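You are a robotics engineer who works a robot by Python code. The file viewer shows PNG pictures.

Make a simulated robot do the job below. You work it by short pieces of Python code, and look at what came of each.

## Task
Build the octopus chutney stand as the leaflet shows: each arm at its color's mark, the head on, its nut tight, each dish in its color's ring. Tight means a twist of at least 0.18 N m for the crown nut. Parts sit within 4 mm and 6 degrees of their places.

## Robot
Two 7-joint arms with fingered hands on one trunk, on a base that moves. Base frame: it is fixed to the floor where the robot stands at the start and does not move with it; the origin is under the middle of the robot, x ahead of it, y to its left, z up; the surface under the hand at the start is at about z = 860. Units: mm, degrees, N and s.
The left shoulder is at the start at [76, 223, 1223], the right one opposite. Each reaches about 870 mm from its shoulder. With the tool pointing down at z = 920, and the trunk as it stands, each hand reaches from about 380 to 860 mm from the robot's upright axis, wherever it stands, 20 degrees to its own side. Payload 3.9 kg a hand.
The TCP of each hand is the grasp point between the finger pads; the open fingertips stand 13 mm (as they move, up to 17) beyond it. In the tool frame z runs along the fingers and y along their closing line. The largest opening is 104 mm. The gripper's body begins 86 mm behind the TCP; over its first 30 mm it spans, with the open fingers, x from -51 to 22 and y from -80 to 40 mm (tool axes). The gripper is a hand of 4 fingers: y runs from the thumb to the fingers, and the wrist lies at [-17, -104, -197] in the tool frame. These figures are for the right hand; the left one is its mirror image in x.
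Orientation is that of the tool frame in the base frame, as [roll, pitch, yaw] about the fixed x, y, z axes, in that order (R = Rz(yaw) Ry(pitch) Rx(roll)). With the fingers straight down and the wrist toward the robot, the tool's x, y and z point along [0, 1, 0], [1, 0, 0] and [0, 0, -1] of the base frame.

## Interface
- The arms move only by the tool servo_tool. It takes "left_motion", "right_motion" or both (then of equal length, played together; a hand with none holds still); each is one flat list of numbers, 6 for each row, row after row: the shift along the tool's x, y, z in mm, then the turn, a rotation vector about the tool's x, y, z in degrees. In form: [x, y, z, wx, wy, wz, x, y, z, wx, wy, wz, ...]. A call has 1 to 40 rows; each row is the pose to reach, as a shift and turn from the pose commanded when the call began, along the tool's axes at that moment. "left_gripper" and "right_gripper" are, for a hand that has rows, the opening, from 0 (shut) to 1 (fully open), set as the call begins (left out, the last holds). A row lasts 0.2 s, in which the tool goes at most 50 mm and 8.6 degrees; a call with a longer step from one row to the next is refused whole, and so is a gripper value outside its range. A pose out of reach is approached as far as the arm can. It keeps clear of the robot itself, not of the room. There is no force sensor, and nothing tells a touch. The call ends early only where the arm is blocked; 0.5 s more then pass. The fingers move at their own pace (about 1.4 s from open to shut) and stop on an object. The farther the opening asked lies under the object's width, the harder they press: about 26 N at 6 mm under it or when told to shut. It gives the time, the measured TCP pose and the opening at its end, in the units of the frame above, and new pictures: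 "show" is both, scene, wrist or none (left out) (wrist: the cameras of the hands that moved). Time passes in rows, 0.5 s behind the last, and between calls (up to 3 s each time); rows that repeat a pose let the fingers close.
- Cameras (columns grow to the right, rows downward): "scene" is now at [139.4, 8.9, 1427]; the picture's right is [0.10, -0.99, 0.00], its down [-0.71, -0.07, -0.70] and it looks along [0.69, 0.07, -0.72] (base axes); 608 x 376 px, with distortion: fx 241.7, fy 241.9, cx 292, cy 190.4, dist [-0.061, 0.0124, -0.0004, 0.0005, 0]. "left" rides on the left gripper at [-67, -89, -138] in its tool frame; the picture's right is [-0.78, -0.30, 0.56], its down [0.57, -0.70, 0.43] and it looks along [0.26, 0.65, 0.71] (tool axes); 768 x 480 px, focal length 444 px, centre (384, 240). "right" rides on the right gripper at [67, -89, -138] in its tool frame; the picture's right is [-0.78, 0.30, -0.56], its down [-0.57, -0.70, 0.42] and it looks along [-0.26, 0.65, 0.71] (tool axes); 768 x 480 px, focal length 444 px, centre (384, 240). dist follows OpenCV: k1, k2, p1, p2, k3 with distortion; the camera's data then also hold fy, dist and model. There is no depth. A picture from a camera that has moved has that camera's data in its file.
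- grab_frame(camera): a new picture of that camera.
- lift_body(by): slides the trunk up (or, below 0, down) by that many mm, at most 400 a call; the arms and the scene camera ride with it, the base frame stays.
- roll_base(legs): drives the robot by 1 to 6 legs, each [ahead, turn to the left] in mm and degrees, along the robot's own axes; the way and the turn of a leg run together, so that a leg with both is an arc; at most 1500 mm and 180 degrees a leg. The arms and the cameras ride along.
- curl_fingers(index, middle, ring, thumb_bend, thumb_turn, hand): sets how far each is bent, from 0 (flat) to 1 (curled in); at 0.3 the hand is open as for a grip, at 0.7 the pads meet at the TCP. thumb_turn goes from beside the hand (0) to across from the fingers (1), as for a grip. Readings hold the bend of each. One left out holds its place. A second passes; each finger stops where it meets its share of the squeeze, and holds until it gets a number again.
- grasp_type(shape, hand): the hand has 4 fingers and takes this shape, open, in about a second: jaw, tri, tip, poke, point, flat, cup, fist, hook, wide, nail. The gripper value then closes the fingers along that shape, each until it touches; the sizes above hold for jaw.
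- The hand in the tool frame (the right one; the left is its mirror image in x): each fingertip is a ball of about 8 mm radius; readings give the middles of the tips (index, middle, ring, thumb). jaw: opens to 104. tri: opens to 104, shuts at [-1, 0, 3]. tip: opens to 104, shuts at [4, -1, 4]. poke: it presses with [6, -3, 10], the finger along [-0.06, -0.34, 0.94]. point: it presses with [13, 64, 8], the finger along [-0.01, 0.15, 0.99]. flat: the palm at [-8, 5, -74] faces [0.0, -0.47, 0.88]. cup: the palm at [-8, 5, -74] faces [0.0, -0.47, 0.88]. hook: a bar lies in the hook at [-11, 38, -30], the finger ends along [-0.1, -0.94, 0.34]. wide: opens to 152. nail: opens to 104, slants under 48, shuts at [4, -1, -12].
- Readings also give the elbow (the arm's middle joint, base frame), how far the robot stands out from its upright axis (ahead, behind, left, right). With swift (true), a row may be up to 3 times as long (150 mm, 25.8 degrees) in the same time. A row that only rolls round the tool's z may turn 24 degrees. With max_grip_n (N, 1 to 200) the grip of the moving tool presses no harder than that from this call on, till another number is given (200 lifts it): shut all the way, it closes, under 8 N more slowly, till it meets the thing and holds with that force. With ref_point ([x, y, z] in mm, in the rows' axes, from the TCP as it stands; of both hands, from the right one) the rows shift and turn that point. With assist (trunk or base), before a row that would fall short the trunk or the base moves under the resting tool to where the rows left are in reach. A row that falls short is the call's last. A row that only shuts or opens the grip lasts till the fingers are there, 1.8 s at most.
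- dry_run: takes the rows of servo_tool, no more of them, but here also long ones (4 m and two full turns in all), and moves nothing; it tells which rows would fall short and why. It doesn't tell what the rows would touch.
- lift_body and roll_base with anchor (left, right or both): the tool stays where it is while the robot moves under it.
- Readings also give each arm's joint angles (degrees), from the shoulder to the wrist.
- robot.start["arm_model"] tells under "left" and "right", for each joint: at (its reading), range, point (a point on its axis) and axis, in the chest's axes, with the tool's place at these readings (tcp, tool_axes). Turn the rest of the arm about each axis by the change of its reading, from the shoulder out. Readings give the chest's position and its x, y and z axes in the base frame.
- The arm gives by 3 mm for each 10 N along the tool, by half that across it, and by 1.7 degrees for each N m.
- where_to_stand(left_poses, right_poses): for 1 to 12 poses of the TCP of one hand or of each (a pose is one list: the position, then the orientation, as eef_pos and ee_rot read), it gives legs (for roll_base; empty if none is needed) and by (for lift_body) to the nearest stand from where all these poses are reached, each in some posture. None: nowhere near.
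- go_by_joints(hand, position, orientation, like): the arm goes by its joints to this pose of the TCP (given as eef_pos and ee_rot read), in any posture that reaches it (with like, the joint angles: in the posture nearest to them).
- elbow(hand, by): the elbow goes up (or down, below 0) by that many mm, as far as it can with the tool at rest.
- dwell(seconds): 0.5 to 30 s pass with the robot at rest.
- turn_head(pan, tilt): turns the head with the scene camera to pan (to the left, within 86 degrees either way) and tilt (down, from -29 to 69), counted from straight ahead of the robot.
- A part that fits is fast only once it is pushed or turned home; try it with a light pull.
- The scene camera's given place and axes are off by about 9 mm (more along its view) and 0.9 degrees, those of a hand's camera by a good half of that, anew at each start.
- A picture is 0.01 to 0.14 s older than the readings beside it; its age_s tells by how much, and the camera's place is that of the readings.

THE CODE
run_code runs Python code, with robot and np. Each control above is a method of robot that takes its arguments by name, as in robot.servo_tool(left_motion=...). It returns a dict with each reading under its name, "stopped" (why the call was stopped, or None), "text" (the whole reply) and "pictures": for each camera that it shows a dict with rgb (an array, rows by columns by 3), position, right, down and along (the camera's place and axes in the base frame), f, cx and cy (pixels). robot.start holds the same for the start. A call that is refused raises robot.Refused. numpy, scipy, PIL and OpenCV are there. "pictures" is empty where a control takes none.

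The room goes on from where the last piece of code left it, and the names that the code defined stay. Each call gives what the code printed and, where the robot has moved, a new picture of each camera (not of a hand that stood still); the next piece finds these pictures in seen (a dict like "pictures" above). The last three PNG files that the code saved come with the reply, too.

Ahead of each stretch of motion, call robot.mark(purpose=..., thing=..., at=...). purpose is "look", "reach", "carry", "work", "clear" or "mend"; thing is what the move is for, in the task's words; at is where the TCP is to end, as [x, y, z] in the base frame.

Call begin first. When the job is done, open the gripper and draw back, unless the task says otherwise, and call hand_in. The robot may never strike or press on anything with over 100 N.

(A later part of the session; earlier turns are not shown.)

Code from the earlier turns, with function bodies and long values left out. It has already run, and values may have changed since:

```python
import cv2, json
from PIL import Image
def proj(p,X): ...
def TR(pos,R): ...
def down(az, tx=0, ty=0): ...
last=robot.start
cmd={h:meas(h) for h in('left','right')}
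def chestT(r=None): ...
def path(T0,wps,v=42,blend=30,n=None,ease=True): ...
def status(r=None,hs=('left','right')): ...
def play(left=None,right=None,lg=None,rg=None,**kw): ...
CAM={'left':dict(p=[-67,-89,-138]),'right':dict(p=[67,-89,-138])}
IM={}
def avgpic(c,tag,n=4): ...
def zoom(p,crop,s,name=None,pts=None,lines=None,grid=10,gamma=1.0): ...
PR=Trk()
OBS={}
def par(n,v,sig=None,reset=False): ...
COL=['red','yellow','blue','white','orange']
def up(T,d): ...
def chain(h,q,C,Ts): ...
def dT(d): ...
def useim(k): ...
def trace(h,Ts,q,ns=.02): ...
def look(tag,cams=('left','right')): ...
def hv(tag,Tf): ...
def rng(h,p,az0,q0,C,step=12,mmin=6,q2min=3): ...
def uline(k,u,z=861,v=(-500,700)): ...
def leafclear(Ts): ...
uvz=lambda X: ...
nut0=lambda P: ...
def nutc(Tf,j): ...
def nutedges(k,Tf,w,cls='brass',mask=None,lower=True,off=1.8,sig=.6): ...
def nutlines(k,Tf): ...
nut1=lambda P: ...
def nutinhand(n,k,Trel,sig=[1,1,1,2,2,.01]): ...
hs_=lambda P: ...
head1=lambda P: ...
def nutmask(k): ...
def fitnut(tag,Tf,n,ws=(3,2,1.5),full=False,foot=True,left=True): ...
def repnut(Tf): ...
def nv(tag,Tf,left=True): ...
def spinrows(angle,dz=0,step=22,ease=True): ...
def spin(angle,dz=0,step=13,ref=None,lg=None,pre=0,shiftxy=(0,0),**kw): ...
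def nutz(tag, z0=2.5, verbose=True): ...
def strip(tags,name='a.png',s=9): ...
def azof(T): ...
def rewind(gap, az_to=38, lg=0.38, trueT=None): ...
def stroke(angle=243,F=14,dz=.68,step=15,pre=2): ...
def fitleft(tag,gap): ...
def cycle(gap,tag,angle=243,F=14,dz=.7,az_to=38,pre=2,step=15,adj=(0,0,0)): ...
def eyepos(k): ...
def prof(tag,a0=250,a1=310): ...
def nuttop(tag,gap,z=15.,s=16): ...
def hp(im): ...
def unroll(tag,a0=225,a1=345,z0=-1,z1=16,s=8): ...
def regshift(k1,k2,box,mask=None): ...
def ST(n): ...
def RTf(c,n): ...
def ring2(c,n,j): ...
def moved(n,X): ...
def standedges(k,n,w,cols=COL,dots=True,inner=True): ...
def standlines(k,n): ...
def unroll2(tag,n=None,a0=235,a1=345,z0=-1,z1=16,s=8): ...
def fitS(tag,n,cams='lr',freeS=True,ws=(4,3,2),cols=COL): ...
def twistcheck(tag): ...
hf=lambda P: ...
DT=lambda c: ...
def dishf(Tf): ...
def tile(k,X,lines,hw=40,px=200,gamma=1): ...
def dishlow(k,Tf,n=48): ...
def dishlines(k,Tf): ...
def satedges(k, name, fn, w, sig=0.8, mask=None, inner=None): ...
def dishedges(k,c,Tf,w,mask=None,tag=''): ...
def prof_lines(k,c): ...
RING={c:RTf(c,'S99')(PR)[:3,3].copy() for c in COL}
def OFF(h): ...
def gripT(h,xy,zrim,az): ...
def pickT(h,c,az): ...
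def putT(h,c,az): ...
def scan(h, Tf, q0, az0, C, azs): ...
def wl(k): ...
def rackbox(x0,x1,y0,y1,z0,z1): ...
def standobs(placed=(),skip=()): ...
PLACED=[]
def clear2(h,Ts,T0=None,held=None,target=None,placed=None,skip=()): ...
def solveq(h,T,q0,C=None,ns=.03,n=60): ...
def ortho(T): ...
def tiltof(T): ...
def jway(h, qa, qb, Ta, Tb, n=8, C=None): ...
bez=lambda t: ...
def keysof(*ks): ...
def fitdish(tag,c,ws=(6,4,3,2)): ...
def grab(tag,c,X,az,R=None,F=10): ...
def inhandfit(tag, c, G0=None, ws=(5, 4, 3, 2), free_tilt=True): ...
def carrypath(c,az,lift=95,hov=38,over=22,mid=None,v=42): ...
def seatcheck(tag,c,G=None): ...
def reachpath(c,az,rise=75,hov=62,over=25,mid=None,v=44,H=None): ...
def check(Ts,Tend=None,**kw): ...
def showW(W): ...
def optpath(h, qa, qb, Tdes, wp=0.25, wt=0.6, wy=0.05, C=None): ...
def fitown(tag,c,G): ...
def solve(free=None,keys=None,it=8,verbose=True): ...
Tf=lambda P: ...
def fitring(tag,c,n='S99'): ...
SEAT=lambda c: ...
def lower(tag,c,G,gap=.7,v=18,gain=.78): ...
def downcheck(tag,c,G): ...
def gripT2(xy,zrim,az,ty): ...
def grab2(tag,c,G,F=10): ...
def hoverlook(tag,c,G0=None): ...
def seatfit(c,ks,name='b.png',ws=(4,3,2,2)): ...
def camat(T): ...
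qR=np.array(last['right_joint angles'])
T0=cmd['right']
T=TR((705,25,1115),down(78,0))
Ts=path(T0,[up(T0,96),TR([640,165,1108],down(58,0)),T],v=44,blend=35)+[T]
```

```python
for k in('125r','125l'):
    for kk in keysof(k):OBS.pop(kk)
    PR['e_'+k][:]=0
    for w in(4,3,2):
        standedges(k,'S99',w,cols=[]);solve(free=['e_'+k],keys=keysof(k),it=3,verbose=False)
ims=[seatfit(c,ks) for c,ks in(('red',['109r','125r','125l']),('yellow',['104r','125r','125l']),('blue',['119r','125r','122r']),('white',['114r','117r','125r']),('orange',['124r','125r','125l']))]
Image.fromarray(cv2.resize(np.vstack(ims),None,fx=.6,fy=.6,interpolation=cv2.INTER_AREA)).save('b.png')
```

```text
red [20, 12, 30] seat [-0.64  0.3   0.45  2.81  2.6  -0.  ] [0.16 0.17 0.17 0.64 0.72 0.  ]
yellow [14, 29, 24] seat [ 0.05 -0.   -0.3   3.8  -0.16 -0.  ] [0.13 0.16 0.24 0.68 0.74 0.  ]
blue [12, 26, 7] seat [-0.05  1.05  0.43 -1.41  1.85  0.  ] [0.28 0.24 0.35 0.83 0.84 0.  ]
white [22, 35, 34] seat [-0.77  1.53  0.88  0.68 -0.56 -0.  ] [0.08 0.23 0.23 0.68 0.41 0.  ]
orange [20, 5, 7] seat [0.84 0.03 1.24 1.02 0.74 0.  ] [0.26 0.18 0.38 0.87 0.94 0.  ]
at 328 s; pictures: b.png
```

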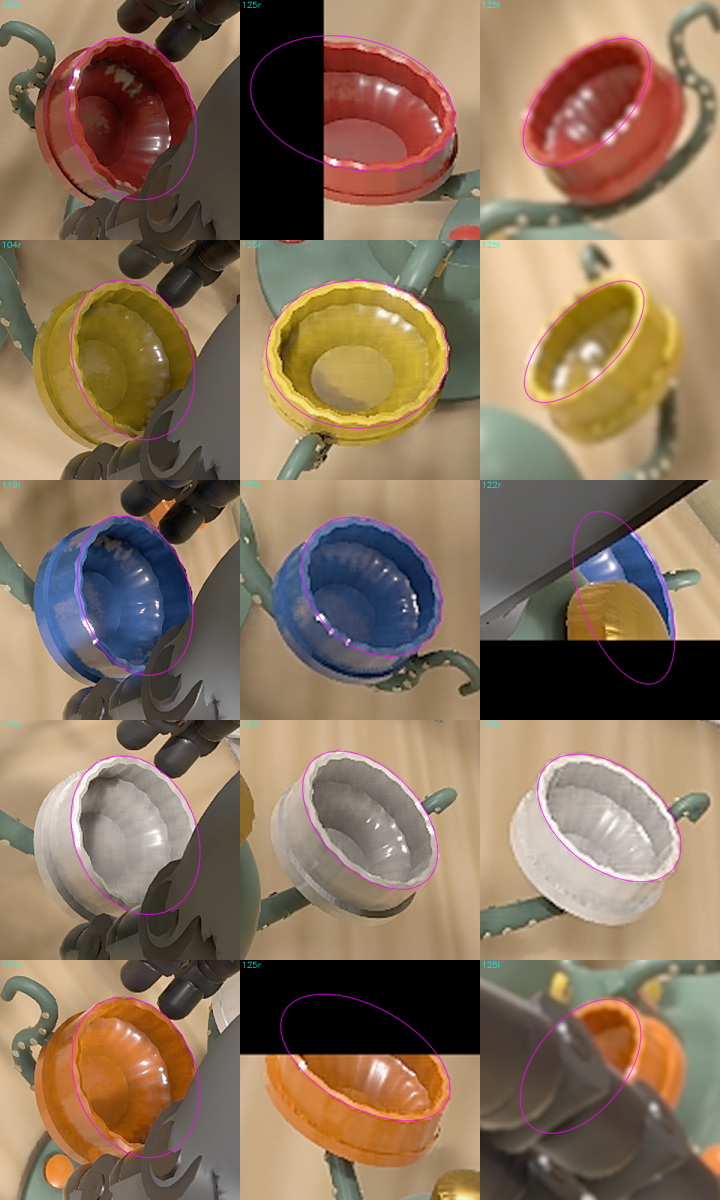

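Request:
hand_in()

```text
Handed in.
```

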